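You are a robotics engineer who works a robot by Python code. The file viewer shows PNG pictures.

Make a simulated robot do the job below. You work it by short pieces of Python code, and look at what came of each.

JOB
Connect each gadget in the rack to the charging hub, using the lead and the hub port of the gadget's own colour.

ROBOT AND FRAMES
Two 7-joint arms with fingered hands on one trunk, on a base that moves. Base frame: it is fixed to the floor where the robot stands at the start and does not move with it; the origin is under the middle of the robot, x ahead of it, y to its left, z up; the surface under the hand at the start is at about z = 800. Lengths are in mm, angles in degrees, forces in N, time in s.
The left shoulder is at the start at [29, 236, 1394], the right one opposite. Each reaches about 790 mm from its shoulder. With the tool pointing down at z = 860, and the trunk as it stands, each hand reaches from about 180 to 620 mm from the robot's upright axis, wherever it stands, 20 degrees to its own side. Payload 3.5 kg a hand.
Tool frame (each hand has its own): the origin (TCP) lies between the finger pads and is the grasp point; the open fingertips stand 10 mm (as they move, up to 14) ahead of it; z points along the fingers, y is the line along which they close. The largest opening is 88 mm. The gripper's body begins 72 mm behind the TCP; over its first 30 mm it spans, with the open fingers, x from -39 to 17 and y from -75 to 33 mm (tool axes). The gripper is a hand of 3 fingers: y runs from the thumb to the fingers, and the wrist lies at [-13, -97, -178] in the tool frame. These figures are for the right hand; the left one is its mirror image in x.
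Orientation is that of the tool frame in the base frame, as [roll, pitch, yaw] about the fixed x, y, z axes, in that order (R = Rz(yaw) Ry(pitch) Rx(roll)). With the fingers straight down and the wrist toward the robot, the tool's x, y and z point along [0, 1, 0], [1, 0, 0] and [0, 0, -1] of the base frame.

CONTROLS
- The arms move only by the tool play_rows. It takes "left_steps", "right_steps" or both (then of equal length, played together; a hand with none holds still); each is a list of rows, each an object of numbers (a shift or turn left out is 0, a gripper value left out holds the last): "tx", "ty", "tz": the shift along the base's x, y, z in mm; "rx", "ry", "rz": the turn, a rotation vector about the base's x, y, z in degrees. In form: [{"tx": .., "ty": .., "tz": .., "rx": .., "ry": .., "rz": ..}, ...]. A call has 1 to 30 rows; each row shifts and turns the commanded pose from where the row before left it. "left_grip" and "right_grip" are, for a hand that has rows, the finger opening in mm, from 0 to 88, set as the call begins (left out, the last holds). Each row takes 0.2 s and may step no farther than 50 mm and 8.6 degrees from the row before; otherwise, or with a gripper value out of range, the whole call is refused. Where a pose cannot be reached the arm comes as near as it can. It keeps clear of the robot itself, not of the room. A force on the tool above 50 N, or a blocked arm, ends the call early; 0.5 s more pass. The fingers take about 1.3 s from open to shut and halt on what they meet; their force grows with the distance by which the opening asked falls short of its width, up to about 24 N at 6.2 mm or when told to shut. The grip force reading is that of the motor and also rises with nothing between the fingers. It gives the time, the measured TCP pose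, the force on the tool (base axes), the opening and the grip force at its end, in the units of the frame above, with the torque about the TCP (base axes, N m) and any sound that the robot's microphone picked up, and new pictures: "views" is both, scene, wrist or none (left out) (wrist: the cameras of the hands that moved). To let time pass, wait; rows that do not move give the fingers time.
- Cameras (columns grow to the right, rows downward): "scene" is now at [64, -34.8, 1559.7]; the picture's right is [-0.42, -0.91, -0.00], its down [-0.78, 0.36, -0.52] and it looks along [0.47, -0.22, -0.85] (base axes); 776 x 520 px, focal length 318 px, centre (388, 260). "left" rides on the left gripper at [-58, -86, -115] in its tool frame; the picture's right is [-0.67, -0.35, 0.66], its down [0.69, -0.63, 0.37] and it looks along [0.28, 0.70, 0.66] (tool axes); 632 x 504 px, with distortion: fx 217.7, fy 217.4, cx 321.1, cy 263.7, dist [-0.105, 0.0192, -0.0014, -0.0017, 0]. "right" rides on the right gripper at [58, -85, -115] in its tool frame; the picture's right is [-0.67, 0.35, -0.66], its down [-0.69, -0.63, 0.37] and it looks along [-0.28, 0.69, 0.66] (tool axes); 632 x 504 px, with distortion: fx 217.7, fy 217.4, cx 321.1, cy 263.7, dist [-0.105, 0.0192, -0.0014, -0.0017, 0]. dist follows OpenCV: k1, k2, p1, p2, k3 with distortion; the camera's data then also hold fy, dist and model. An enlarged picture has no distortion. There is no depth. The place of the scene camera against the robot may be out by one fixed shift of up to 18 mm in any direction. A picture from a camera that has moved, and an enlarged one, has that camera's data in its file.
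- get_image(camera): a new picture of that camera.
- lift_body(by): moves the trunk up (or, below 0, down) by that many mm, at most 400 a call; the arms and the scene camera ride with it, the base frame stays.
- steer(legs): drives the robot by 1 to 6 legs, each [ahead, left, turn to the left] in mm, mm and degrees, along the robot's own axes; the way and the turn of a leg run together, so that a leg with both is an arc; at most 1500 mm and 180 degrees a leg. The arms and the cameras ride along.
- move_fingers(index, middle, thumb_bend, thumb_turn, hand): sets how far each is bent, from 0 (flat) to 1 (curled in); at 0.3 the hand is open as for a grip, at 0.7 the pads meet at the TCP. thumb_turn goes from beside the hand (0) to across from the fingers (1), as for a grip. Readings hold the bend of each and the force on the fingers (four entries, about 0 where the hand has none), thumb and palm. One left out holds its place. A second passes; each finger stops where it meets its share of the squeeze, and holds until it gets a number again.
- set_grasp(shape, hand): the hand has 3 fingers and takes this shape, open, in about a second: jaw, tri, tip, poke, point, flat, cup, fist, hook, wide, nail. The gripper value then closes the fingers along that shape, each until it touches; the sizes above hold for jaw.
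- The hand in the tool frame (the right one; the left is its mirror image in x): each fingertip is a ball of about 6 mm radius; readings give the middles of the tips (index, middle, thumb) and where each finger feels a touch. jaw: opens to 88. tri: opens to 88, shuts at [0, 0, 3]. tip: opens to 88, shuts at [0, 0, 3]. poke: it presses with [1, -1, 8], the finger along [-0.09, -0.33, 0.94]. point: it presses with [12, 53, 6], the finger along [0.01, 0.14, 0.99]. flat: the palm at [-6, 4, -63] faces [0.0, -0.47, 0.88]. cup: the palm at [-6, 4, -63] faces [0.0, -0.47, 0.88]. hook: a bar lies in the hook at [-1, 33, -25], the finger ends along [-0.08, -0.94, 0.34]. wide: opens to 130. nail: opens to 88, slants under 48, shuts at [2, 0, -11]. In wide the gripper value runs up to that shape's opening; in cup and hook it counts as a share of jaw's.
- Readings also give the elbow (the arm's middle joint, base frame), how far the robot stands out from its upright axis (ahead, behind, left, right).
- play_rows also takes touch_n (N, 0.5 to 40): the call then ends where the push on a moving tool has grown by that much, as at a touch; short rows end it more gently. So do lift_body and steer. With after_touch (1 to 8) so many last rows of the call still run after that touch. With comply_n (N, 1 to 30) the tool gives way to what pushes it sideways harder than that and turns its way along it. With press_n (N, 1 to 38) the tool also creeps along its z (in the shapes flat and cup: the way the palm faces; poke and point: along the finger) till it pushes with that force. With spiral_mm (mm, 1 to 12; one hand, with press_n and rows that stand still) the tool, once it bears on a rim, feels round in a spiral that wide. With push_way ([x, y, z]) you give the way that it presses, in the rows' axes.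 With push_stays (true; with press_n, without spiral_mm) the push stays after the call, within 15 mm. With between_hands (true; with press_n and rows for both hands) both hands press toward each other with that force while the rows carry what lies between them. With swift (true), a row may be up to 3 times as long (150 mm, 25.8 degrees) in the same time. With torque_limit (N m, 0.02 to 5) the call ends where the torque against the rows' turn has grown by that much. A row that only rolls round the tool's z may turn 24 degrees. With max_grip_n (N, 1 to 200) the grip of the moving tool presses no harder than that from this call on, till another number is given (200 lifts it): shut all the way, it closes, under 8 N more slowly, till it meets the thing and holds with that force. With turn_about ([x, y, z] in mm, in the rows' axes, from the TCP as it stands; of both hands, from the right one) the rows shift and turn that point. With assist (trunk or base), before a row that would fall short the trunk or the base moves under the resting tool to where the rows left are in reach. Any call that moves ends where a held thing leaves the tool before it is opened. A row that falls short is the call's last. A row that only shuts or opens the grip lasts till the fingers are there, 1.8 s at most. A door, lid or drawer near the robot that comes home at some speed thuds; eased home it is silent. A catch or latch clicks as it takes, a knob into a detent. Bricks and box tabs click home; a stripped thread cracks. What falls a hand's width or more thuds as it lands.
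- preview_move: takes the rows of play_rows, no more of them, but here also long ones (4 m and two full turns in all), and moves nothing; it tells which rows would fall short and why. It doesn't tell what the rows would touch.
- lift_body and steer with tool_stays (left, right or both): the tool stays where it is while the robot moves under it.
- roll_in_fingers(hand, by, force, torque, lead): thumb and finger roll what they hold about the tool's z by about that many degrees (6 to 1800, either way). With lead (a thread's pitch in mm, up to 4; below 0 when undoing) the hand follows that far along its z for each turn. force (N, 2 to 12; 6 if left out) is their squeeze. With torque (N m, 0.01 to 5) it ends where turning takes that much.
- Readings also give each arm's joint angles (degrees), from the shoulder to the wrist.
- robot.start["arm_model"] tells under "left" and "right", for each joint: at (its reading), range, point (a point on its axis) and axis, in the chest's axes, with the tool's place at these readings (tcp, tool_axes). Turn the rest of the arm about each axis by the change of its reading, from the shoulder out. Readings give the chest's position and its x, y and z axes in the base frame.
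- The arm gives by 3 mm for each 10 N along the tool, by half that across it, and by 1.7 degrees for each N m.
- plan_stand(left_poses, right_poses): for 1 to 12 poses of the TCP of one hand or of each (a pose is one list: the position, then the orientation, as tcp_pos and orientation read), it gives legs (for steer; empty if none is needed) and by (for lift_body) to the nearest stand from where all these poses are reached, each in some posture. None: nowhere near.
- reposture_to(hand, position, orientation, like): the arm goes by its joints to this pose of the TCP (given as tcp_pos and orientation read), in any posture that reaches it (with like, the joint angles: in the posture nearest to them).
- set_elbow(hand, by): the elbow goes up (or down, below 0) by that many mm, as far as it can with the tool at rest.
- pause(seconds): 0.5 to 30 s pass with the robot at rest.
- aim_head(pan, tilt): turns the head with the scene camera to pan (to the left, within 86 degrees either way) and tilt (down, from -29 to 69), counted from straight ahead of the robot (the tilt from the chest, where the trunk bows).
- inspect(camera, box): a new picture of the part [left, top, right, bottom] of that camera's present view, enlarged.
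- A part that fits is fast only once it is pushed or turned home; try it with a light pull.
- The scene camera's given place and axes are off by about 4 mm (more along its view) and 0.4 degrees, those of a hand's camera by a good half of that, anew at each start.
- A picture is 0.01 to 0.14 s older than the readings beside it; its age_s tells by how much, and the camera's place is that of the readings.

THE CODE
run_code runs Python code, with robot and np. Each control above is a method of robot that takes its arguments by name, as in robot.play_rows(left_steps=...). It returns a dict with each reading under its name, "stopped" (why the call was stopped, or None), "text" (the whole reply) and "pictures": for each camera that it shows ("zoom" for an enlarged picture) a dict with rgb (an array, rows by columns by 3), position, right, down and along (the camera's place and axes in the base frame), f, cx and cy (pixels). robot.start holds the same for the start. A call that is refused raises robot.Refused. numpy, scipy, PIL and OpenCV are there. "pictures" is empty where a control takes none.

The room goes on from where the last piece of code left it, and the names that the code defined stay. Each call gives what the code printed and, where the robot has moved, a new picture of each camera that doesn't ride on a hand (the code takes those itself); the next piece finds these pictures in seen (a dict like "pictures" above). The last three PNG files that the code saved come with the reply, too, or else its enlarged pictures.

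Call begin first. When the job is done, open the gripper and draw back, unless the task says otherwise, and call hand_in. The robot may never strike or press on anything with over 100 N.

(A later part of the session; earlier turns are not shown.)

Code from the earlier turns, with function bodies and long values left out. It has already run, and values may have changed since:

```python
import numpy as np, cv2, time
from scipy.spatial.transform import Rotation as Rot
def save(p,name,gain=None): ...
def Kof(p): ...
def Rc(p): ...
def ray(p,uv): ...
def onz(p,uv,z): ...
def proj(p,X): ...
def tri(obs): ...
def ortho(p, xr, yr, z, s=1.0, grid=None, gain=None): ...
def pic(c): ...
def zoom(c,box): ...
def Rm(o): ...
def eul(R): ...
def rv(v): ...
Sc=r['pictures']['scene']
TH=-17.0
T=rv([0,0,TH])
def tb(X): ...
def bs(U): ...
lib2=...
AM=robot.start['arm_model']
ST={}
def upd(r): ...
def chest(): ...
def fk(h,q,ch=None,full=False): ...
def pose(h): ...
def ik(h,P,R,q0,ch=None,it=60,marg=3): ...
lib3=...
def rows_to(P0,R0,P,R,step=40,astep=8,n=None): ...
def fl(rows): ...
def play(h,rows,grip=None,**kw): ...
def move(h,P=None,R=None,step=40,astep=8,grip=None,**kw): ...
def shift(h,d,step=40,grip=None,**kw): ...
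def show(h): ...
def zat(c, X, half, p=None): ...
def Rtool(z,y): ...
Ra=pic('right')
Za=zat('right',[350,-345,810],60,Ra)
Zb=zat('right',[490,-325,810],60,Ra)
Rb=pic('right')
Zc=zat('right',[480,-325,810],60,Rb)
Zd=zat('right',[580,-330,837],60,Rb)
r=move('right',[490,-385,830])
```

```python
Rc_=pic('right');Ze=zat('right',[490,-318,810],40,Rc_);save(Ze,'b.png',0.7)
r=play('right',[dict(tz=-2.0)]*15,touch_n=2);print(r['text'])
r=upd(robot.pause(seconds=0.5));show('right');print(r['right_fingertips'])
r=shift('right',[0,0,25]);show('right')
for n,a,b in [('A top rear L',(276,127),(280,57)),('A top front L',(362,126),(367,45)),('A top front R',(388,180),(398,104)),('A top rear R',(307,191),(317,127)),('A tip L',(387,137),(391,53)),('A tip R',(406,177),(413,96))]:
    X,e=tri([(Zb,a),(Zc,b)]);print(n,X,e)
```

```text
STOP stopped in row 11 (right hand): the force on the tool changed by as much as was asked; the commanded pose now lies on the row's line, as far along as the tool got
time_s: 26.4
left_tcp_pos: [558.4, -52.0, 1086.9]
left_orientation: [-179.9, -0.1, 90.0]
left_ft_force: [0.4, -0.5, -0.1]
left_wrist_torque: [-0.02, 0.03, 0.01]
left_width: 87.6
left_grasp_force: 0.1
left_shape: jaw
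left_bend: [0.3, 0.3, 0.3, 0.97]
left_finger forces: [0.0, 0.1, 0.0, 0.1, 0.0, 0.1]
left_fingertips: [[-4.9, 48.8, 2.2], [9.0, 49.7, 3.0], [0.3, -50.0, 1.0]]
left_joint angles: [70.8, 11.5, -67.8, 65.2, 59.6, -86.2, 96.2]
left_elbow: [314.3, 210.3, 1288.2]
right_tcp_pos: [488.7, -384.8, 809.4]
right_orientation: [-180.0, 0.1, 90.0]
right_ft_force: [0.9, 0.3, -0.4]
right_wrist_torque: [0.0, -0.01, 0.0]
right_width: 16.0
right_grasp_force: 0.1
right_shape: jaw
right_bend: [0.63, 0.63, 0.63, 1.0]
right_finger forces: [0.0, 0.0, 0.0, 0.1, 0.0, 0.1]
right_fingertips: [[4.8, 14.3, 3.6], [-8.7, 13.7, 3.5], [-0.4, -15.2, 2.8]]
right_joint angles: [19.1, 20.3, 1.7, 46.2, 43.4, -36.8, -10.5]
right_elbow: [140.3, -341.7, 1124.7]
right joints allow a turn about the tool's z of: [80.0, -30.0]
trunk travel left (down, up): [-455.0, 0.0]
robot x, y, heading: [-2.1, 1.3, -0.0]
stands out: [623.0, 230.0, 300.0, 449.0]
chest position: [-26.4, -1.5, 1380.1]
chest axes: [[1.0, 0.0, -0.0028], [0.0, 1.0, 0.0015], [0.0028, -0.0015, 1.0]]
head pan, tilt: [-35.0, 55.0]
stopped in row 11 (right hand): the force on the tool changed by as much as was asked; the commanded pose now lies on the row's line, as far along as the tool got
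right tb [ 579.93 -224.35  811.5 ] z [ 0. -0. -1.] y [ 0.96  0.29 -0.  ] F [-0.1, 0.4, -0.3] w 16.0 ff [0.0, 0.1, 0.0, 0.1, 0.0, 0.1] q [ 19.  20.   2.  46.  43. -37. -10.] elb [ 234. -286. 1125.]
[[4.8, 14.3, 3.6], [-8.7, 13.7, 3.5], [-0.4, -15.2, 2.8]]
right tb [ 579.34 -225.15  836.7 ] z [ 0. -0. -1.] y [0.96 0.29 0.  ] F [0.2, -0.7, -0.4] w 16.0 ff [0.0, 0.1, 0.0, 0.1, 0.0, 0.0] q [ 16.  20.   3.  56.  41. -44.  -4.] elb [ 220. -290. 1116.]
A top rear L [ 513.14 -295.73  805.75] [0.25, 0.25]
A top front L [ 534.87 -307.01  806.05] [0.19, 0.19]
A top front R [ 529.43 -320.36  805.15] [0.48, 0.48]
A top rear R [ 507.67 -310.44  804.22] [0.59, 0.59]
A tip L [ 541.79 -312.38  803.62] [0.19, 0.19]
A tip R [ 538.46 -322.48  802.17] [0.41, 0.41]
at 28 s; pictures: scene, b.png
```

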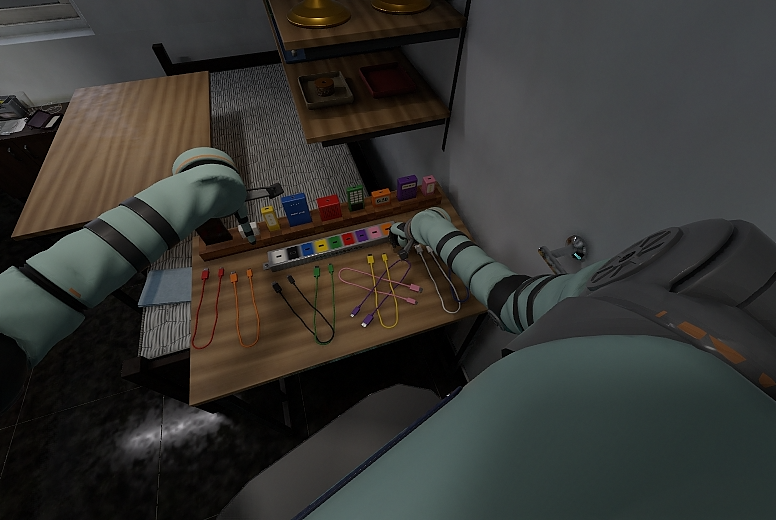

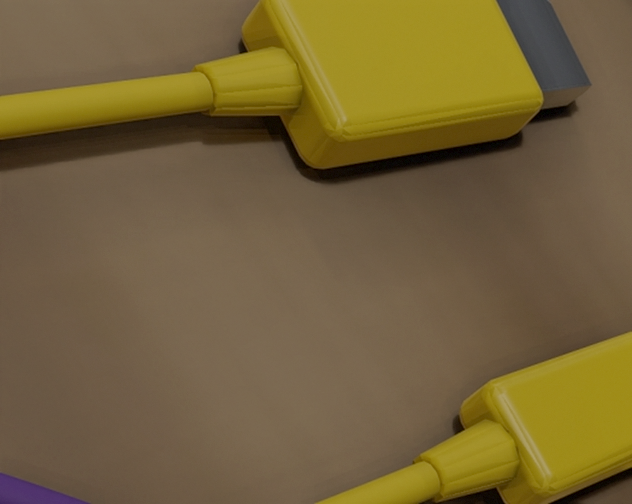

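```python
r=move('right',[400,-350,1000]);
lib4=r'''
CAM={'left':(np.array([-58,-86,-115.]),np.array([[-0.67,-0.35,0.66],[0.69,-0.63,0.37],[0.28,0.70,0.66]]).T),
     'right':(np.array([58,-85,-115.]),np.array([[-0.67,0.35,-0.66],[-0.69,-0.63,0.37],[-0.28,0.69,0.66]]).T)}
def orth(R):
    u,s,v=np.linalg.svd(R);return u@v
CAM={h:(c,orth(R)) for h,(c,R) in CAM.items()}
def track(h,q0,P1,R1,ch=None,n=None):
    P0,R0=fk(h,q0,ch);w=Rot.from_matrix(R1@R0.T).as_rotvec(degrees=True)
    n=n or max(2,int(max(np.linalg.norm(P1-P0)/50,np.linalg.norm(w)/12)))
    q=np.array(q0,float)
    for s in np.linspace(0,1,n+1)[1:]:
        q,ok=ik(h,P0+s*(P1-P0),rv(w*s)@R0,q,ch,it=20)
        if not ok: return q,False
    return q,True
def lookposes(h,cp,tg,rolls=range(0,360,20)):
    cp=np.array(cp,float);a=np.array(tg,float)-cp;a/=np.linalg.norm(a);out=[]
    r0=np.cross(a,[0,0,1.]);r0/=np.linalg.norm(r0)
    for ro in rolls:
        r_=rv(a*ro)@r0;C=np.array([r_,np.cross(a,r_),a]).T
        R=C@CAM[h][1].T;out.append((cp-R@CAM[h][0],R,ro))
    return out
'''
open('lib4.py','w').write(lib4);exec(lib4)
q0=ST['left_joint angles']
for P,R,ro in lookposes('left',[420,380,1020],[200,-150,650]):
    q,ok=track('left',q0,P,R)
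    if ok: print(ro,P.round(),eul(R).round(),q.round(),np.degrees(Rot.from_matrix(R@pose('left')[1].T).magnitude()).round())
```

```text
60 [395. 264. 921.] [172.  -3. -44.] [  46.   40.  -67.   47.  148. -103. -100.] 134.0
80 [398. 257. 928.] [180. -17. -56.] [  45.   49.  -71.   63.  143.  -88. -119.] 147.0
100 [398. 252. 936.] [-168.  -30.  -72.] [  80.   44. -143.   74.   -5.   54.  -35.] 160.0
120 [395. 247. 945.] [-150.  -39.  -93.] [  65.   59. -113.   82.  -37.   47.  -33.] 173.0
140 [389. 244. 952.] [-129.  -41. -118.] [ 38.  64. -74.  85. 142. -55. 169.] 173.0
160 [381. 244. 958.] [-108.  -36. -141.] [ 12.  50. -31.  83. 125. -79. 161.] 160.0
180 [371. 245. 962.] [ -93.  -25. -160.] [ 11.  50. -31.  78. 134. -79. 134.] 147.0
200 [362. 249. 962.] [ -83.  -11. -174.] [ 13.  48. -33.  69. 145. -85. 107.] 135.0
220 [353. 254. 960.] [-76.   4. 174.] [ 18.  44. -36.  56. 155. -96.  85.] 123.0
240 [347. 260. 954.] [-73.  21. 164.] [  25.   37.  -35.   36.  161. -114.   67.] 113.0
at 29 s; pictures: scene
```

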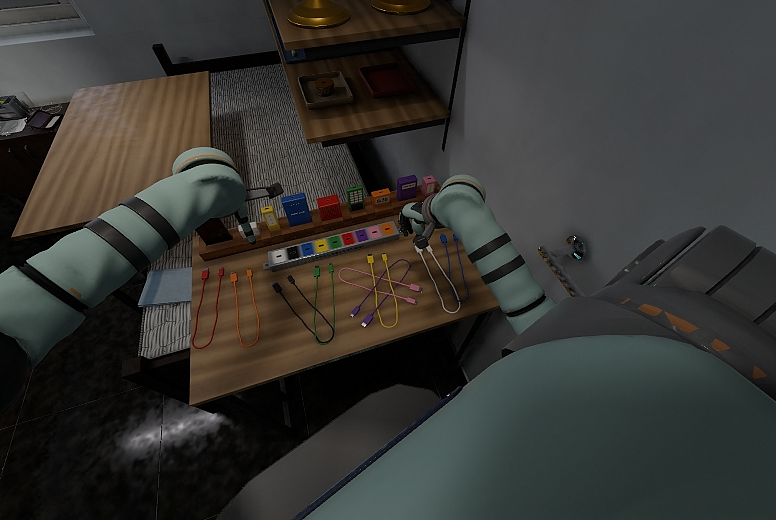

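```python
r=move('left',[450,200,1050],Rm([180,0,30]));
r=move('left',[400,270,960],Rm([175,-3,-35]));show('left')
upd(robot.pause(seconds=0.5))
La=pic('left');save(La,'a.png',0.55)
```

```text
move off by 3.1 mm 0.0 deg
left tb [303.65 374.23 959.  ] z [ 0.03 -0.11 -0.99] y [-0.31 -0.95  0.1 ] F [-0.5, 0.4, 1.2] w 87.6 ff [0.0, 0.0, 0.0, 0.0, 0.0, 0.0] q [ 42.  50. -61.  66. 142. -95. -89.] elb [  80.  474. 1254.]
at 35 s; pictures: scene, a.png
```

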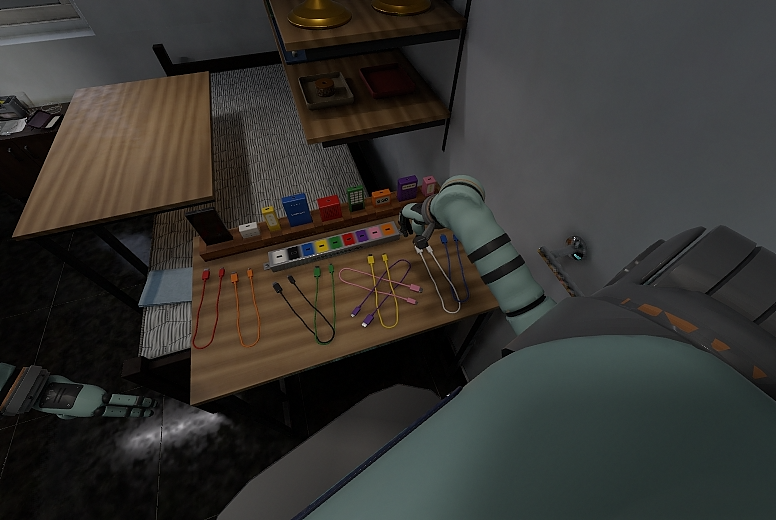

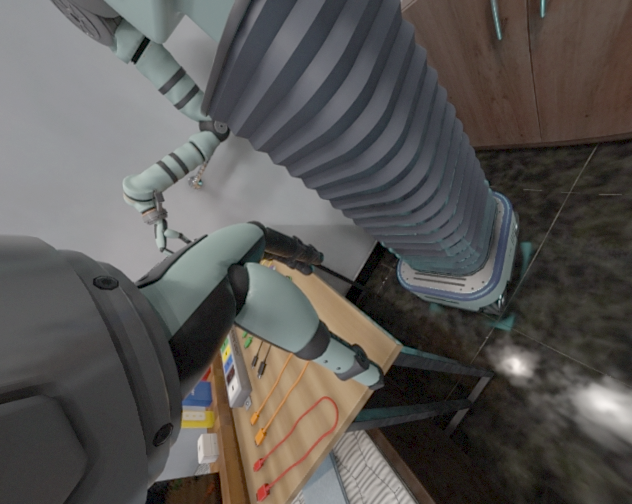

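```python
S1=pic('scene')
for uv in [(235,135),(300,182),(350,218),(398,255)]:
    o,d=ray(La,uv);print([ (o+d*(y-o[1])/d[1]).round() for y in (0,-100,-150)])
for uv in [(503,316),(519,220),(430,305),(400,283),(492,375),(448,432),(357,287)]:
    print('floor',onz(La,uv,0).round(),tb(onz(La,uv,0)).round())
X,e=tri([(La,(197,182)),(S1,(576,247)),(Sc,(712,465))]);print('handle',tb(X),e)
for n,o in [('shelf low',[(S1,(305,139)),(Ra,(428,47)),(Rc_,(470,3))]),('shelf up',[(Sc,(407,197)),(S1,(283,46))])]:
    X,e=tri(o);print(n,tb(X),e)
z=zoom('scene',[180,165,320,259]);save(z,'a.png',0.7);Sg1=z
z=zoom('scene',[310,160,450,254]);save(z,'b.png',0.7);Sg2=z
z=zoom('left',[90,120,260,260]);save(z,'c.png',0.7)
```

```text
[array([ 193.,    0., 1050.]), array([ 139., -100., 1046.]), array([ 112., -150., 1045.])]
[array([191.,   0., 908.]), array([ 136., -100.,  867.]), array([ 109., -150.,  847.])]
[array([186.,   0., 754.]), array([ 130., -100.,  673.]), array([ 103., -150.,  633.])]
[array([183.,   0., 526.]), array([ 126., -100.,  386.]), array([  98., -150.,  316.])]
floor [202. 202.   0.] [135. 252.   0.]
floor [-234.  195.    0.] [-281.  118.    0.]
floor [ 224. -104.    0.] [245. -34.   0.]
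floor [ 140. -305.    0.] [ 223. -251.    0.]
floor [435. 213.   0.] [354. 331.   0.]
floor [706. 125.   0.] [639. 326.   0.]
floor [ 217. -608.    0.] [ 385. -518.    0.]
handle [ 311.37 -493.35 1068.34] [7.36, 5.87, 1.97]
shelf low [ 881.31  -44.22 1032.56] [6.82, 3.68, 3.48]
shelf up [ 703.78  -43.88 1330.41] [2.03, 2.03]
at 35 s; pictures: a.png, b.png, c.png
```

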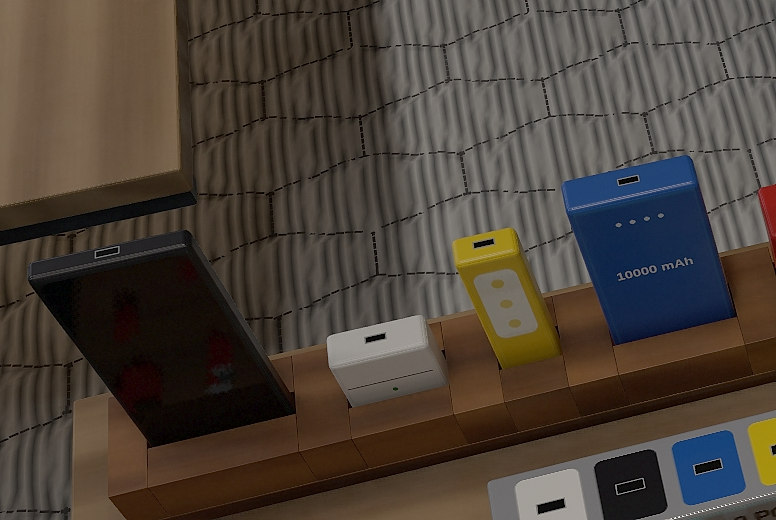

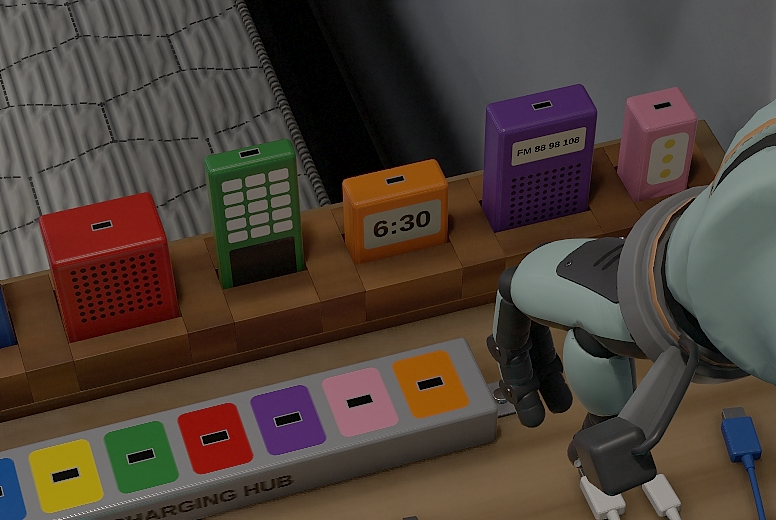

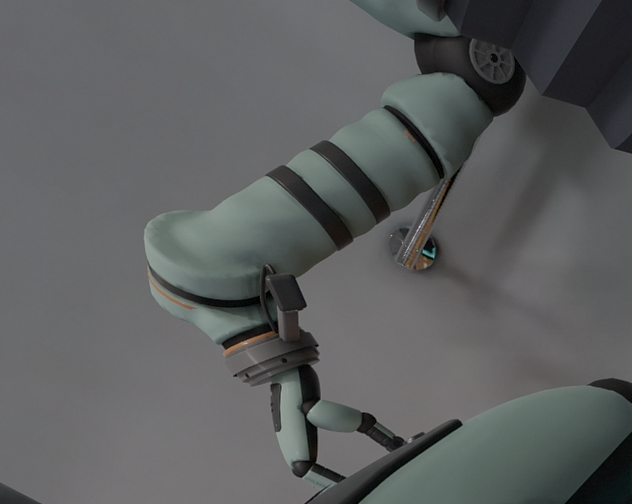

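```python
o,d=ray(S1,(283,46));o=tb(o);d=tb(d);print('upper shelf',o+d*(881-o[0])/d[0])
r=move('left',[430,230,1030],Rm([180,0,30]));r=move('left',[430,220,1030],Rm([180,0,80]));
r=move('right',[400,-220,1030],Rm([180,0,100]));show('right');show('left')
print(ST['stands out'])
pv=robot.preview_move(right_steps=[dict(tx=50.)]);print(pv)
```

```text
upper shelf [ 881.    -50.74 1265.52]
right tb [ 446.7  -91.6 1029.2] z [-0.    0.01 -1.  ] y [0.89 0.45 0.  ] F [-0.8, 0.2, 0.5] w 15.7 ff [0.0, 0.0, 0.0, 0.0, 0.0, 0.0] q [   2.   13.   -6.  121.   44. -100.   35.] elb [ 139. -279. 1090.]
left tb [ 347.3   336.13 1029.2 ] z [ 0.01  0.   -1.  ] y [0.99 0.12 0.01] F [1.0, 0.6, -0.8] w 87.6 ff [0.0, 0.0, 0.1, 0.0, 0.0, 0.0] q [ 36.  62. -60. 116.  47. -68.  81.] elb [  22.  504. 1272.]
[496.0, 230.0, 545.0, 365.0]
{'stopped': None, 'text': 'every row is in reach\nright fingertips at the last pose, as now bent (base frame): [[463.0, -214.0, 1026.0], [465.0, -228.0, 1026.0], [436.0, -223.0, 1026.0]]', 'every row is in reach': '', 'right fingertips at the last pose, as now bent (base frame)': [[463.0, -214.0, 1026.0], [465.0, -228.0, 1026.0], [436.0, -223.0, 1026.0]], 'pictures': {}}
at 40 s; pictures: scene
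```

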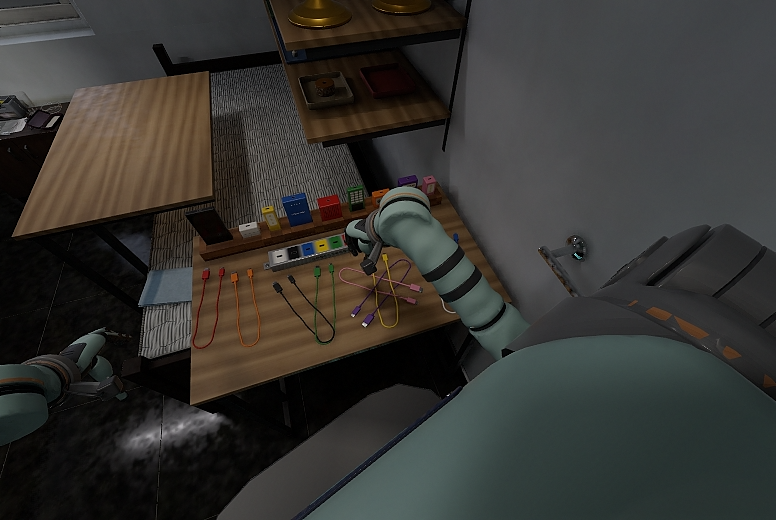

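```python
d=bs([0,40,0])
r=upd(robot.steer(legs=[[float(d[0]),float(d[1]),0],[0,0,-17],[135,0,0]]));print(r['text'])
r=upd(robot.aim_head(pan=0,tilt=55))
print(tb(list(r['robot x, y, heading'][:2])+[0]))
```

```text
time_s: 43.3
left_tcp_pos: [621.3, 80.7, 1028.4]
left_orientation: [179.4, 0.0, 62.8]
left_ft_force: [0.9, -0.8, 0.3]
left_wrist_torque: [-0.03, -0.01, 0.0]
left_width: 87.6
left_grasp_force: 0.1
left_shape: jaw
left_bend: [0.3, 0.3, 0.3, 0.97]
left_finger forces: [0.1, 0.1, 0.0, 0.1, 0.0, 0.1]
left_fingertips: [[-4.9, 48.8, 2.2], [9.0, 49.7, 3.0], [0.3, -50.0, 1.0]]
left_joint angles: [36.2, 61.7, -59.8, 116.4, 47.0, -68.2, 80.7]
left_elbow: [448.8, 403.8, 1268.4]
right_tcp_pos: [465.3, -330.4, 1027.6]
right_orientation: [180.0, -0.2, 83.0]
right_ft_force: [0.5, 0.0, 0.2]
right_wrist_torque: [0.0, -0.01, 0.0]
right_width: 15.7
right_grasp_force: 0.1
right_shape: jaw
right_bend: [0.63, 0.63, 0.63, 1.0]
right_finger forces: [0.0, 0.0, 0.0, 0.1, 0.1, 0.1]
right_fingertips: [[4.8, 14.3, 3.6], [-8.7, 13.7, 3.5], [1.0, -14.0, 2.7]]
right_joint angles: [2.0, 13.5, -6.0, 120.6, 44.0, -99.9, 34.7]
right_elbow: [102.5, -312.4, 1089.2]
trunk travel left (down, up): [-455.0, -1.0]
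robot x, y, heading: [145.1, -0.3, -16.9]
stands out: [498.0, 244.0, 545.0, 365.0]
chest position: [121.1, 5.1, 1380.8]
chest axes: [[0.9563, -0.2923, -0.0037], [0.2923, 0.9563, -0.0003], [0.0036, -0.0008, 1.0]]
head pan, tilt: [-35.0, 55.0]
[138.53  42.14   0.  ]
at 45 s; pictures: scene
```

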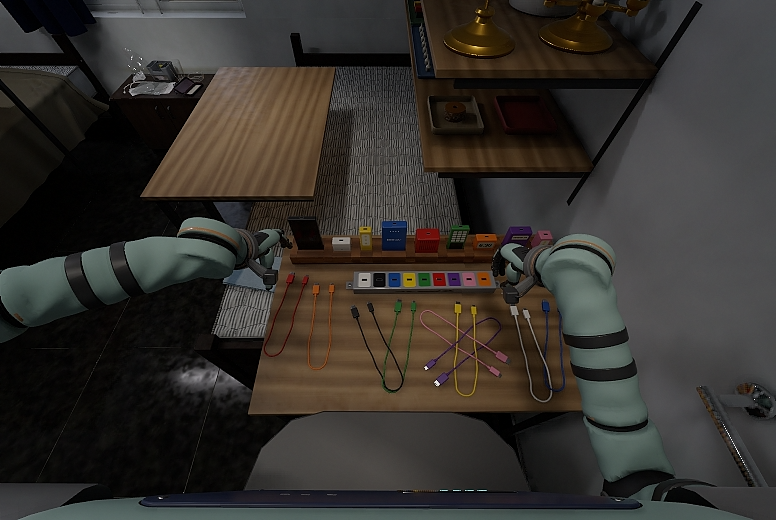

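```python
r=move('right',bs([480,-150,1030]),Rm([180,0,90+TH]));r=move('left',bs([480,250,1030]),Rm([180,0,90+TH]));upd(robot.pause(seconds=0.5))
S2=pic('scene')
Sh1=zoom('scene',[280,195,420,289]);save(Sh1,'a.png',0.7)
Sh2=zoom('scene',[420,195,560,289]);save(Sh2,'b.png',0.7)
show('left');show('right')
```

```text
left tb [ 481.    247.34 1030.3 ] z [-0.  0. -1.] y [ 1. -0. -0.] F [0.3, -0.3, 0.3] w 87.6 ff [0.0, 0.0, 0.1, 0.0, 0.1, 0.1] q [ 26.  61. -58. 133.  42. -91. 104.] elb [ 274.  522. 1242.]
right tb [ 480.47 -150.4  1030.5 ] z [-0. -0. -1.] y [ 1. -0.  0.] F [0.2, -0.5, -0.2] w 15.7 ff [0.1, 0.1, 0.1, 0.0, 0.1, 0.1] q [  -6.   13.  -17.  131.   31. -104.   52.] elb [ 140. -259. 1083.]
at 49 s; pictures: scene, a.png, b.png
```

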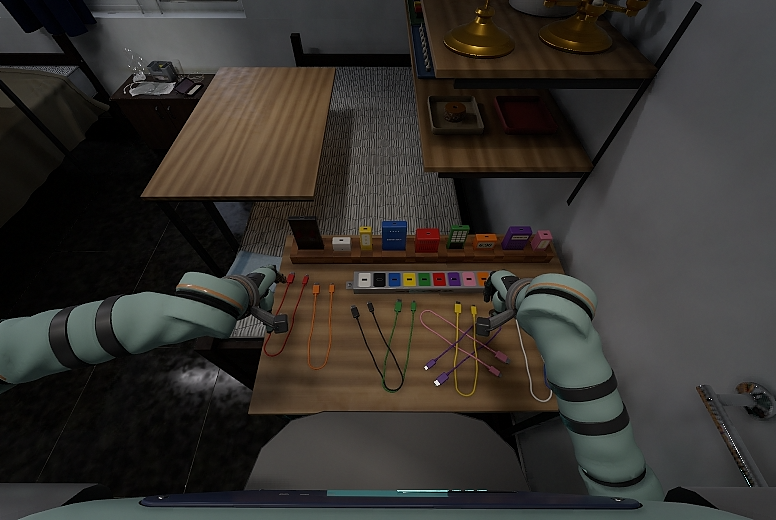

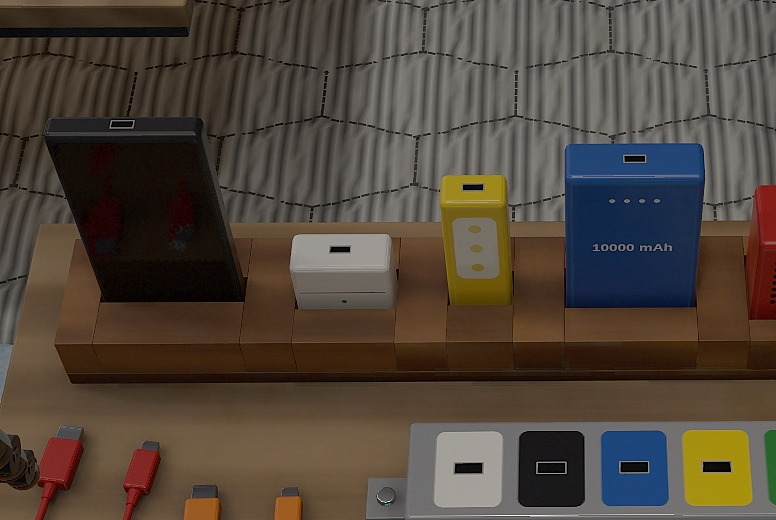

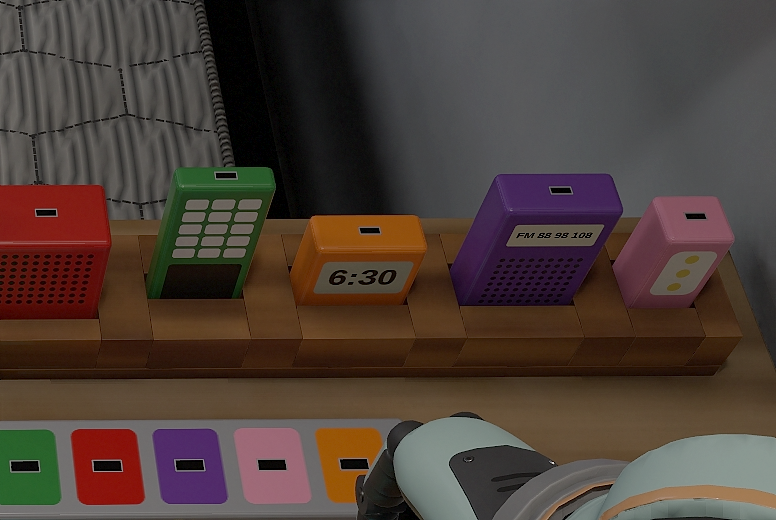

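```python
G0={}
for n,a,b in [('black',(Sg1,(107,252)),(Sh1,(122,124.5))),('white',(Sg1,(375,338)),(Sh1,(340,249.5))),('yellow',(Sg1,(483.5,243)),(Sh1,(473,187.5))),('blue',(Sg1,(628,180.5)),(Sh1,(634.5,158.5))),
   ('red',(Sg2,(101.5,226)),(Sh2,(46,212.5))),('green',(Sg2,(249.5,153)),(Sh2,(226,175))),('orange',(Sg2,(395,180)),(Sh2,(370,230.5))),('purple',(Sg2,(542,105)),(Sh2,(560.5,190))),('pink',(Sg2,(662.5,105.5)),(Sh2,(695.5,216.5)))]:
    X,e=tri([a,b]);print(n,tb(X),e)
    o,d=ray(*b);o=tb(o);d=tb(d);G0[n]=o+d*(765-o[0])/d[0];print('   ',G0[n])
for n,a,b in [('white',(Sg1,(551,505)),(Sh1,(468,468))),('red',(Sg2,(215,437)),(Sh2,(107,465.5))),('orange',(Sg2,(429.5,383.5)),(Sh2,(354,464)))]:
    X,e=tri([a,b]);print('hub',n,tb(X),e)
Lb=pic('left');Rd=pic('right');save(Lb,'a.png',0.7);save(Rd,'b.png',0.7)
print(tb(tri([(S1,(214,199)),(S2,(314,196))])[0]))
```

```text
black [745.88 249.96 984.63] [1.11, 1.11]
    [765.   258.69 963.22]
white [748.45 164.43 892.47] [1.14, 1.14]
    [765.   169.41 870.89]
yellow [749.39  96.85 937.83] [1.29, 1.29]
    [765.    99.7  918.61]
blue [753.23  21.75 953.77] [1.19, 1.19]
    [765.    22.34 939.47]
red [755.22 -68.44 912.47] [1.17, 1.17]
    [765.   -69.53 899.64]
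green [ 756.91 -150.53  937.96] [1.23, 1.23]
    [ 765.   -152.57  927.46]
orange [ 756.55 -228.56  897.1 ] [1.21, 1.21]
    [ 765.   -232.04  885.5 ]
purple [ 758.99 -312.93  924.71] [1.35, 1.35]
    [ 765.   -316.16  916.28]
pink [ 758.62 -385.17  905.39] [1.41, 1.41]
    [ 765.   -389.54  896.18]
hub white [647.3   99.85 854.09] [1.47, 1.47]
hub red [651.48 -96.67 849.37] [1.41, 1.41]
hub orange [ 652.64 -214.65  848.41] [1.13, 1.13]
[1071.81  311.85  743.31]
at 49 s; pictures: a.png, b.png
```

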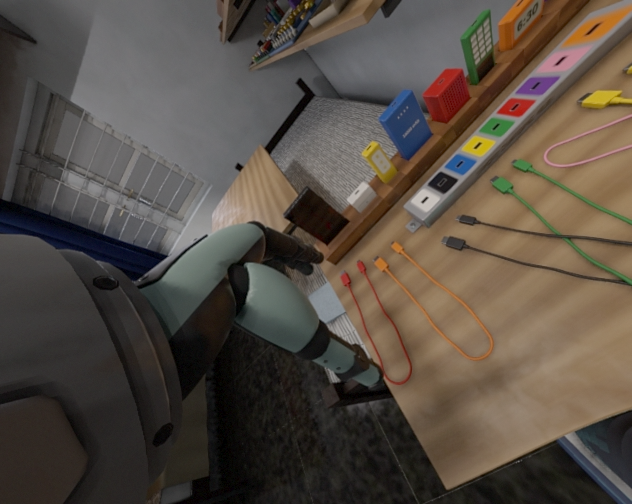

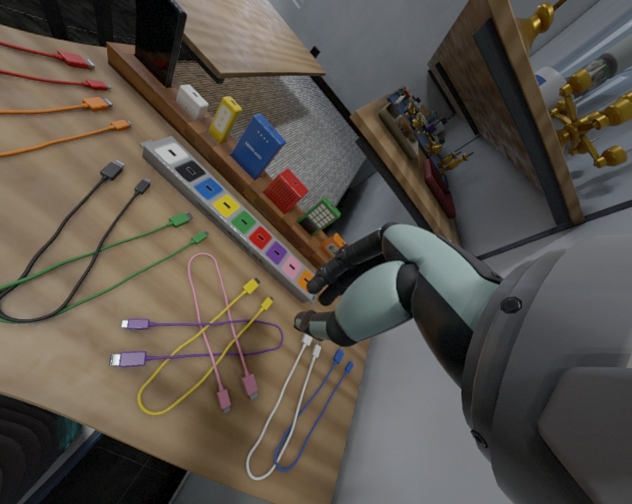

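```python
lib5=r'''
def patch(p,C,ex,ey,hx,hy,s=10):
    # picture of the plane through C; right = ex, down = ey
    xs=(np.arange(int(2*hx*s)+1))/s-hx;ys=(np.arange(int(2*hy*s)+1))/s-hy
    X,Y=np.meshgrid(xs,ys)
    uv=proj(p,np.array(C)+X[...,None]*np.array(ex)+Y[...,None]*np.array(ey)).astype(np.float32)
    return cv2.remap(p['rgb'],uv[...,0],uv[...,1],cv2.INTER_CUBIC)
def g(im,ga=0.7): return (255*(im/255.)**ga).astype(np.uint8)
def mosaic(ims,cols):
    h=max(i.shape[0] for i in ims);w=max(i.shape[1] for i in ims);rows=-(-len(ims)//cols)
    M=np.zeros((rows*(h+2),cols*(w+2),3),np.uint8)
    for k,i in enumerate(ims):
        r,c=divmod(k,cols);M[r*(h+2):r*(h+2)+i.shape[0],c*(w+2):c*(w+2)+i.shape[1]]=i
    return M
'''
open('lib5.py','w').write(lib5);exec(lib5)
HUBO=['white','black','blue','yellow','green','red','purple','pink','orange']
GADO=['black','white','yellow','blue','red','green','orange','purple','pink']
for n,a,b in [('white',(424,200),(171,153)),('red',(516,107),(260,237))]:
    X,e=tri([(Lb,a),(Rd,b)]);print(n,tb(X),e)
PT={}
for i,n in enumerate(HUBO): PT['H'+n]=bs([651,96-40*i,834])
for n in GADO: PT['G'+n]=bs(G0[n]+[-3,-3,-8])
ims=[]
U_,V_,Z_=T[:,0],T[:,1],np.array([0,0,1.])
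for c,p in [('left',Lb),('right',Rd)]:
    for k,X in PT.items():
        uv=proj(p,X)
        if 10<uv[0]<620 and 10<uv[1]<494:
            z=zat(c,X,52,p);ims.append(g(patch(z,X,-V_,-U_,20,20,4)))
        else: ims.append(np.zeros((161,161,3),np.uint8))
save(mosaic(ims,9),'a.png')
```

```text
white [651.41  99.85 834.52] [0.02, 0.02]
red [649.18 -96.26 840.86] [0.98, 0.98]
at 49 s; pictures: a.png
```

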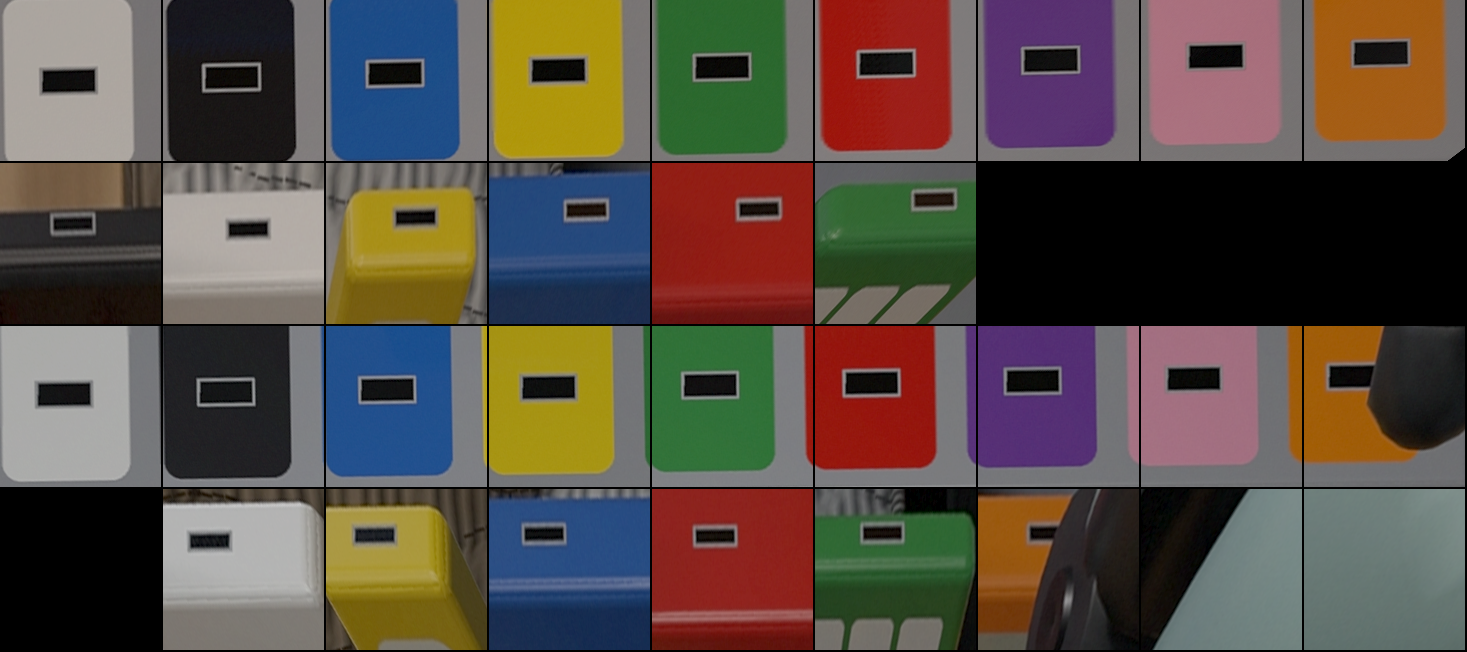

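```python
lib6=r'''
from scipy.ndimage import gaussian_filter
def port_t(w,h,s,rim=0.75):
    n=int((w/2+rim)*s)+1;m=int((h/2+rim)*s)+1
    X,Y=np.meshgrid(np.arange(-n,n+1)/s,np.arange(-m,m+1)/s)
    inn=(abs(X)<=w/2)&(abs(Y)<=h/2);out=(abs(X)<=w/2+rim)&(abs(Y)<=h/2+rim)
    return inn.astype(np.float32),(out&~inn).astype(np.float32)
PSZ={'H':(13.0,5.4),'G':(9.5,3.8)}
def find_port(z,k,X,rad=12,s=10):
    w,h=PSZ[k[0]]
    im=patch(z,X,-V_,-U_,rad+w/2+1,rad+h/2+1,s)
    gr=im.min(2).astype(np.float32);gx=im.max(2).astype(np.float32)
    inn,rim=port_t(w,h,s)
    a=cv2.matchTemplate(gr,rim/rim.sum(),cv2.TM_CCORR)-cv2.matchTemplate(gx,inn/inn.sum(),cv2.TM_CCORR)
    i,j=np.unravel_index(a.argmax(),a.shape)
    if i in(0,a.shape[0]-1) or j in(0,a.shape[1]-1): return None
    di=0.5*(a[i-1,j]-a[i+1,j])/(a[i-1,j]-2*a[i,j]+a[i+1,j]);dj=0.5*(a[i,j-1]-a[i,j+1])/(a[i,j-1]-2*a[i,j]+a[i,j+1])
    sub=gr[i:i+inn.shape[0],j:j+inn.shape[1]];mk=(inn+rim)>0
    ncc=np.corrcoef(sub[mk],gaussian_filter(rim,1.5)[mk])[0,1]
    cy=(i+di+(inn.shape[0]-1)/2)/s-(rad+h/2+1);cx=(j+dj+(inn.shape[1]-1)/2)/s-(rad+w/2+1)
    return np.array(X)-V_*cx-U_*cy,float(a[i,j]),float(ncc)
OBS=[]
def collect(c,keys=None,tag=None):
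    p=pic(c);n=0;out=[]
    for k in keys or PT:
        X=PT[k];uv=proj(p,X);H,W=p['rgb'].shape[:2]
        d=X-p['position'];d=d/np.linalg.norm(d)
        if not(15<uv[0]<W-15 and 15<uv[1]<H-15) or d[2]>-0.3 or d@p['along']<0.5: continue
        z=zat(c,X,W/12,p);f=find_port(z,k,X)
        if f is None or f[2]<0.72 or f[1]<25: continue
        o=np.array(z['position']);d=f[0]-o;d/=np.linalg.norm(d)
        out.append(dict(c=c,k=k,o=o,d=d,C=Rc(p),tag=tag,ncc=f[2],X=f[0]))
    return out
'''
open('lib6.py','w').write(lib6);exec(lib6)
TH=-16.1;Told=T;T=rv([0,0,TH]);U_,V_=T[:,0],T[:,1]
for n in GADO: PT['G'+n]=PT['G'+n]+np.array([0,0,-4.])+U_*3
t0=time.time()
for c in['left','right','scene']:
    o=collect(c,tag=c+'0');OBS+=o;print(c,[(x['k'],round(x['ncc'],2)) for x in o])
print(time.time()-t0)
```

```text
left [('Hwhite', 0.96), ('Hblack', 0.99), ('Hblue', 0.98), ('Hyellow', 0.99), ('Hgreen', 0.98), ('Hred', 0.98), ('Hpurple', 0.97), ('Hpink', 0.96), ('Gblack', 0.89), ('Gwhite', 0.9), ('Gyellow', 0.91), ('Gred', 0.89)]
right [('Hwhite', 0.95), ('Hblack', 0.99), ('Hblue', 0.99), ('Hyellow', 0.98), ('Hgreen', 0.99), ('Hred', 0.99), ('Hpurple', 0.99), ('Hpink', 0.98), ('Horange', 0.83), ('Gwhite', 0.9), ('Gred', 0.92)]
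scene [('Hwhite', 0.94), ('Hblack', 0.95), ('Hblue', 0.94), ('Hyellow', 0.93), ('Hgreen', 0.95), ('Hred', 0.95), ('Hpurple', 0.95), ('Hpink', 0.95), ('Horange', 0.94), ('Gblack', 0.91), ('Gwhite', 0.89), ('Gyellow', 0.93), ('Gblue', 0.92), ('Gred', 0.93), ('Ggreen', 0.97), ('Gorange', 0.93), ('Gpurple', 0.95), ('Gpink', 0.95)]
44.00609064102173
at 49 s; pictures: 162_zoom.png, 163_zoom.png, 164_zoom.png
```

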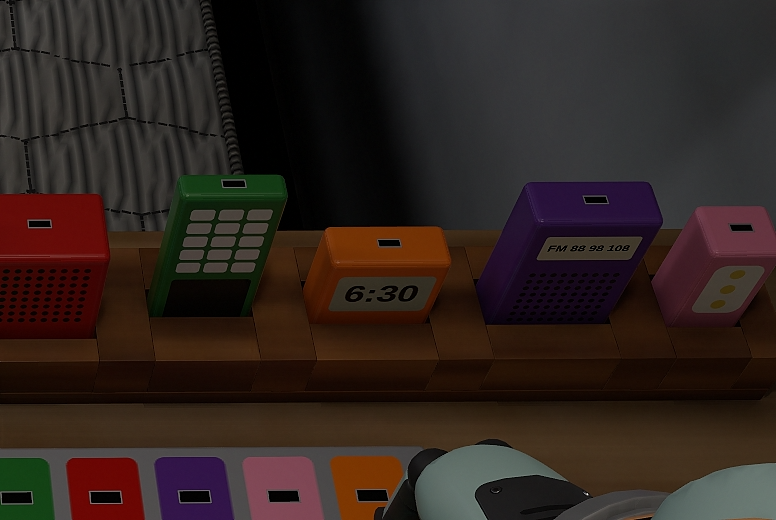

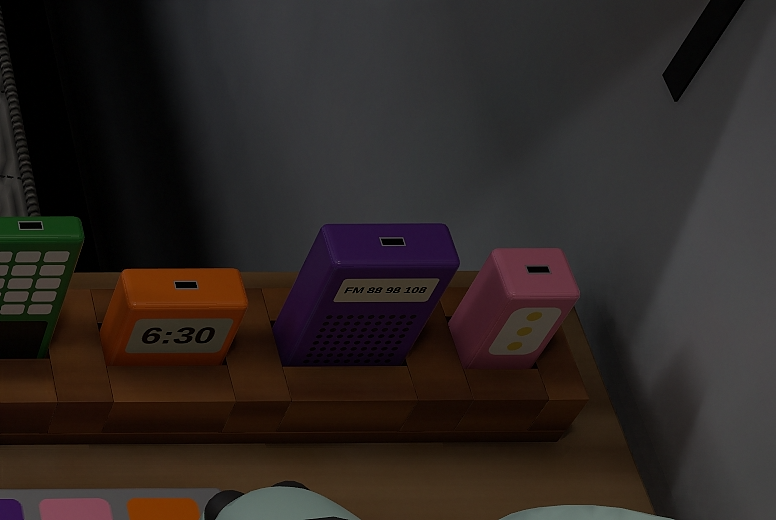

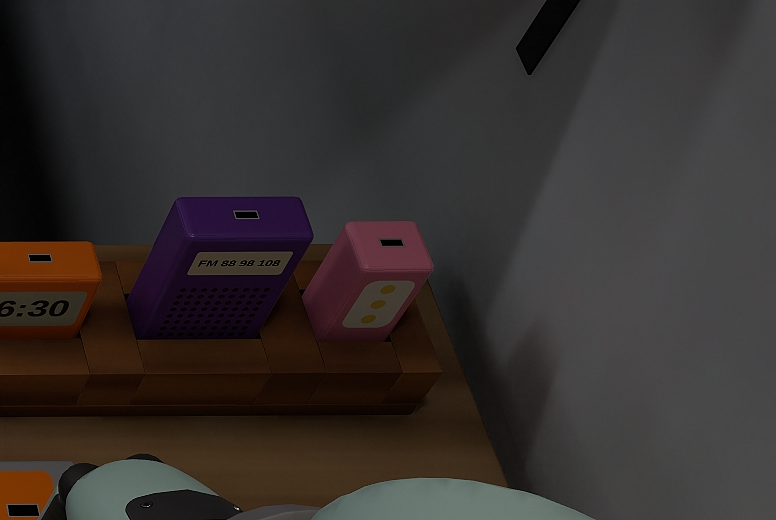

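```python
lib7=r'''
def Rins(sy,th):
    t=np.radians(th);return Rtool(np.sin(t)*U_-np.cos(t)*Z_,sy*V_)
def Rpick(yaw,sy,th):
    a=bs([np.cos(np.radians(yaw)),np.sin(np.radians(yaw)),0]);w=np.cross(Z_,a);t=np.radians(th)
    return Rtool(np.cos(t)*a-np.sin(t)*Z_,sy*w)
rng=np.random.default_rng(0)
def sols(h,P,R,ch=None,n=10):
    rg=np.array(AM[h]['range']);out=[]
    for i in range(n):
        q0=np.array([40,40,-30,70,0,0,0.])+rng.uniform(-1,1,7)*[40,30,50,30,150,110,160]
        q,ok=ik(h,P,R,q0,ch,it=40)
        if ok: out.append(q)
    return out
def qinfo(h,q,ch=None):
    P,R,pts,axs=fk(h,q,ch,True);rg=np.array(AM[h]['range'])
    return np.minimum(q-rg[:,0],rg[:,1]-q).min(),tb(pts[3]),tb(pts[5])
'''
open('lib7.py','w').write(lib7);exec(lib7)
t0=time.time()
c,C=chest()
for dz in [-100,-220]:
  ch=(c+[0,0,dz],C)
  for h,keys in [('right',['Hwhite','Hgreen','Horange','Gyellow','Gred','Gorange','Gpink']),('left',['Hwhite','Hgreen','Horange','Gblack','Gyellow','Gred'])]:
    for k in keys:
        for sy in(1,-1):
            S=sols(h,PT[k]+[0,0,20],Rins(sy,48),ch,6)
            S.sort(key=lambda q:-qinfo(h,q,ch)[0])
            print(dz,h,k,sy,len(S),*((S[0].round(),qinfo(h,S[0],ch)[1].round()) if S else ()))
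print(time.time()-t0)
save(np.zeros((8,8,3),np.uint8),'a.png')
```

```text
-100 right Hwhite 1 4 [ 39.  14. -60.  69.  26. -26. -30.] [ 355. -227. 1060.]
-100 right Hwhite -1 0
-100 right Hgreen 1 5 [ 20.  24. -32.  82.  65. -37. -82.] [ 274. -301. 1026.]
-100 right Hgreen -1 6 [  41.    9.  -68.   65.   27. -116. -148.] [ 359. -202. 1062.]
-100 right Horange 1 6 [ 22.  48. -42.  77. -77.  29.  45.] [ 270. -405. 1095.]
-100 right Horange -1 5 [ 10.  -6.  -3.  81. -37. -68. 147.] [ 222. -168.  991.]
-100 right Gyellow 1 6 [ 60.   9. -62.  43.  74. -21. -67.] [ 423. -176. 1141.]
-100 right Gyellow -1 0
-100 right Gred 1 6 [ 64.  35. -91.  57. -13.   9.  30.] [ 426. -300. 1186.]
-100 right Gred -1 6 [ 55.   0. -52.  35. 139.  92. -44.] [ 402. -141. 1117.]
-100 right Gorange 1 6 [ 51.  43. -70.  44. -34.  37.  17.] [ 384. -353. 1158.]
-100 right Gorange -1 6 [ 34.   8. -15.  55. 121.  75. -62.] [ 346. -220. 1052.]
-100 right Gpink 1 0
-100 right Gpink -1 6 [ 32.  13.  12.  55. 129.  53. -77.] [ 338. -258. 1051.]
-100 left Hwhite 1 4 [ 47.  -1. -71.  51. 134. 116. -41.] [ 374.  214. 1077.]
-100 left Hwhite -1 6 [ 50.  35. -85.  81.  -5. -19.  24.] [ 398.  392. 1130.]
-100 left Hgreen 1 0
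-100 left Hgreen -1 5 [ 59.   9. -91.  61.   2. -26.  29.] [ 420.  249. 1124.]
-100 left Horange 1 0
-100 left Horange -1 0
-100 left Gblack 1 5 [ 37.  -6.  -0.  66. -28. -85. 150.] [ 352.  220. 1055.]
-100 left Gblack -1 5 [ 52.  48. -61.  69. -77.  27.  68.] [ 391.  449. 1178.]
-100 left Gyellow 1 0
-100 left Gyellow -1 6 [ 70.  30. -95.  60.  66.  -2. -37.] [ 452.  338. 1202.]
-100 left Gred 1 0
-100 left Gred -1 0
-220 right Hwhite 1 3 [  88.   26. -112.   91.    6.  -34.   61.] [ 465. -225. 1164.]
-220 right Hwhite -1 4 [  93.  -14. -120.   49. -143.  107.  -17.] [ 412.  -30. 1129.]
-220 right Hgreen 1 5 [ 22.  27. -25. 101.  63. -59. -59.] [ 287. -318.  920.]
-220 right Hgreen -1 6 [  71.   23.  -93.   88.   80. -134. -118.] [ 449. -232. 1082.]
-220 right Horange 1 4 [ 28.  64. -44.  97. -91.  28.  77.] [ 273. -453. 1050.]
-220 right Horange -1 5 [  38.   43.  -58.  103.   43. -125. -154.] [ 341. -370.  997.]
-220 right Gyellow 1 3 [  98.   20. -119.   64.   -9.   -5.   74.] [ 465. -179. 1207.]
-220 right Gyellow -1 0
-220 right Gred 1 6 [ 68.  46. -79.  76. -93.  19. 105.] [ 420. -346. 1119.]
-220 right Gred -1 5 [ 45. -19.   5.  62. -36. -91. 151.] [355. -80. 971.]
-220 right Gorange 1 5 [ 42.  47. -32.  67. -95.  52.  56.] [ 354. -386. 1033.]
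-220 right Gorange -1 5 [ 42.  27. -34.  78. 136. 105. -74.] [ 375. -297.  981.]
-220 right Gpink 1 5 [ 60.  57. -71.  33. -40.  67.  11.] [ 377. -401. 1111.]
-220 right Gpink -1 6 [  36.    7.   24.   76.  127.   71. -107.] [ 352. -231.  937.]
-220 left Hwhite 1 6 [  78.   12.  -99.   78.   88. -131. -115.] [ 461.  238. 1098.]
-220 left Hwhite -1 5 [ 49.  43. -66. 101.  37. -37. -11.] [ 389.  429. 1030.]
-220 left Hgreen 1 0
-220 left Hgreen -1 5 [ 80.  19. -99.  83.  21. -38.  39.] [ 467.  271. 1115.]
-220 left Horange 1 0
-220 left Horange -1 4 [ 76. -16. -83.  36.  36. -30.   5.] [ 398.  106. 1070.]
-220 left Gblack 1 6 [ 56.  28. -45.  80. 135. 127. -80.] [ 430.  351. 1038.]
-220 left Gblack -1 6 [ 44.  38. -19.  79.  90. -67. -69.] [ 383.  426. 1017.]
-220 left Gyellow 1 6 [  81.    8.  -85.   50.   70. -115. -150.] [ 459.  209. 1112.]
-220 left Gyellow -1 6 [ 50.  25. -35.  76.  68. -54. -54.] [ 413.  348. 1007.]
-220 left Gred 1 0
-220 left Gred -1 4 [  97.    6. -123.   50.   18.   -4.   55.] [ 461.  186. 1179.]
7.20637583732605
at 49 s; pictures: a.png
```

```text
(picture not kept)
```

```python
r=move('right',bs([540,-150,1030]));r=move('left',bs([540,220,1030]))
r=upd(robot.lift_body(by=-120,tool_stays='both'));print(r['stopped']);show('left');show('right')
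def settle(t=0.6): upd(robot.pause(seconds=t))
keysR=['Hwhite','Hblue','Hgreen','Hpurple','Horange']+['G'+n for n in GADO]
for i,(P,R) in enumerate([([600,-200,980],Rm([180,0,90+TH])),([650,-130,930],Rins(1,45)),([700,-330,990],Rm([180,0,80+TH]))]):
    r=move('right',bs(P),R);settle();show('right')
    o=collect('right',keysR,tag='right%d'%(i+1));OBS+=o;print([(x['k'],round(x['ncc'],2)) for x in o])
    save(pic('right'),'abc'[i]+'.png',0.7)
```

```text
None
left tb [ 541.44  221.02 1031.4 ] z [ 0. -0. -1.] y [ 1.   -0.02  0.  ] F [-0.4, -0.2, -0.1] w 87.6 ff [0.1, 0.0, 0.1, 0.1, 0.0, 0.0] q [  47.   64.  -50.  136.   73. -106.  109.] elb [ 355.  506. 1186.]
right tb [ 539.28 -151.18 1029.5 ] z [ 0. -0. -1.] y [ 1.   -0.02  0.  ] F [0.3, 0.6, 0.6] w 15.7 ff [0.0, 0.1, 0.1, 0.0, 0.1, 0.0] q [  18.   -5.   -2.  134.   49. -145.   59.] elb [ 267. -170.  978.]
right tb [ 599.35 -199.93  978.8 ] z [-0.  0. -1.] y [ 1. -0. -0.] F [-1.1, 1.3, -0.1] w 15.7 ff [0.0, 0.0, 0.0, 0.1, 0.0, 0.0] q [  19.   17.   -4.  118.   51. -118.   55.] elb [ 277. -282.  990.]
[('Hwhite', 0.94), ('Hblue', 0.99), ('Hgreen', 0.98), ('Hpurple', 0.99), ('Horange', 0.98), ('Gred', 0.93)]
STOP stopped in row 11 (right hand): the arm was blocked (forearm on something outside); the commanded pose is now the measured one
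right tb [ 635.45 -147.57  941.8 ] z [ 0.55 -0.13 -0.83] y [0.41 0.9  0.13] F [1.3, 0.1, 0.5] w 15.7 ff [0.0, 0.0, 0.0, 0.0, 0.1, 0.0] q [ 19.  38. -25. 110.  54. -59. -20.] elb [ 271. -375. 1034.]
[('Hwhite', 0.94), ('Hblue', 0.98), ('Hgreen', 0.98), ('Hpurple', 0.96), ('Horange', 0.98)]
right tb [ 701.43 -330.75  990.5 ] z [-0.  0. -1.] y [ 0.98 -0.18 -0.  ] F [0.0, -0.5, -1.3] w 15.7 ff [0.0, 0.0, 0.1, 0.0, 0.1, 0.1] q [ 32.  32.   1.  89.  54. -99.  47.] elb [ 338. -345. 1058.]
[('Horange', 0.97), ('Gred', 0.94), ('Ggreen', 0.94), ('Gorange', 0.95), ('Gpurple', 0.95), ('Gpink', 0.94)]
at 62 s; pictures: scene, a.png, b.png, c.png
```

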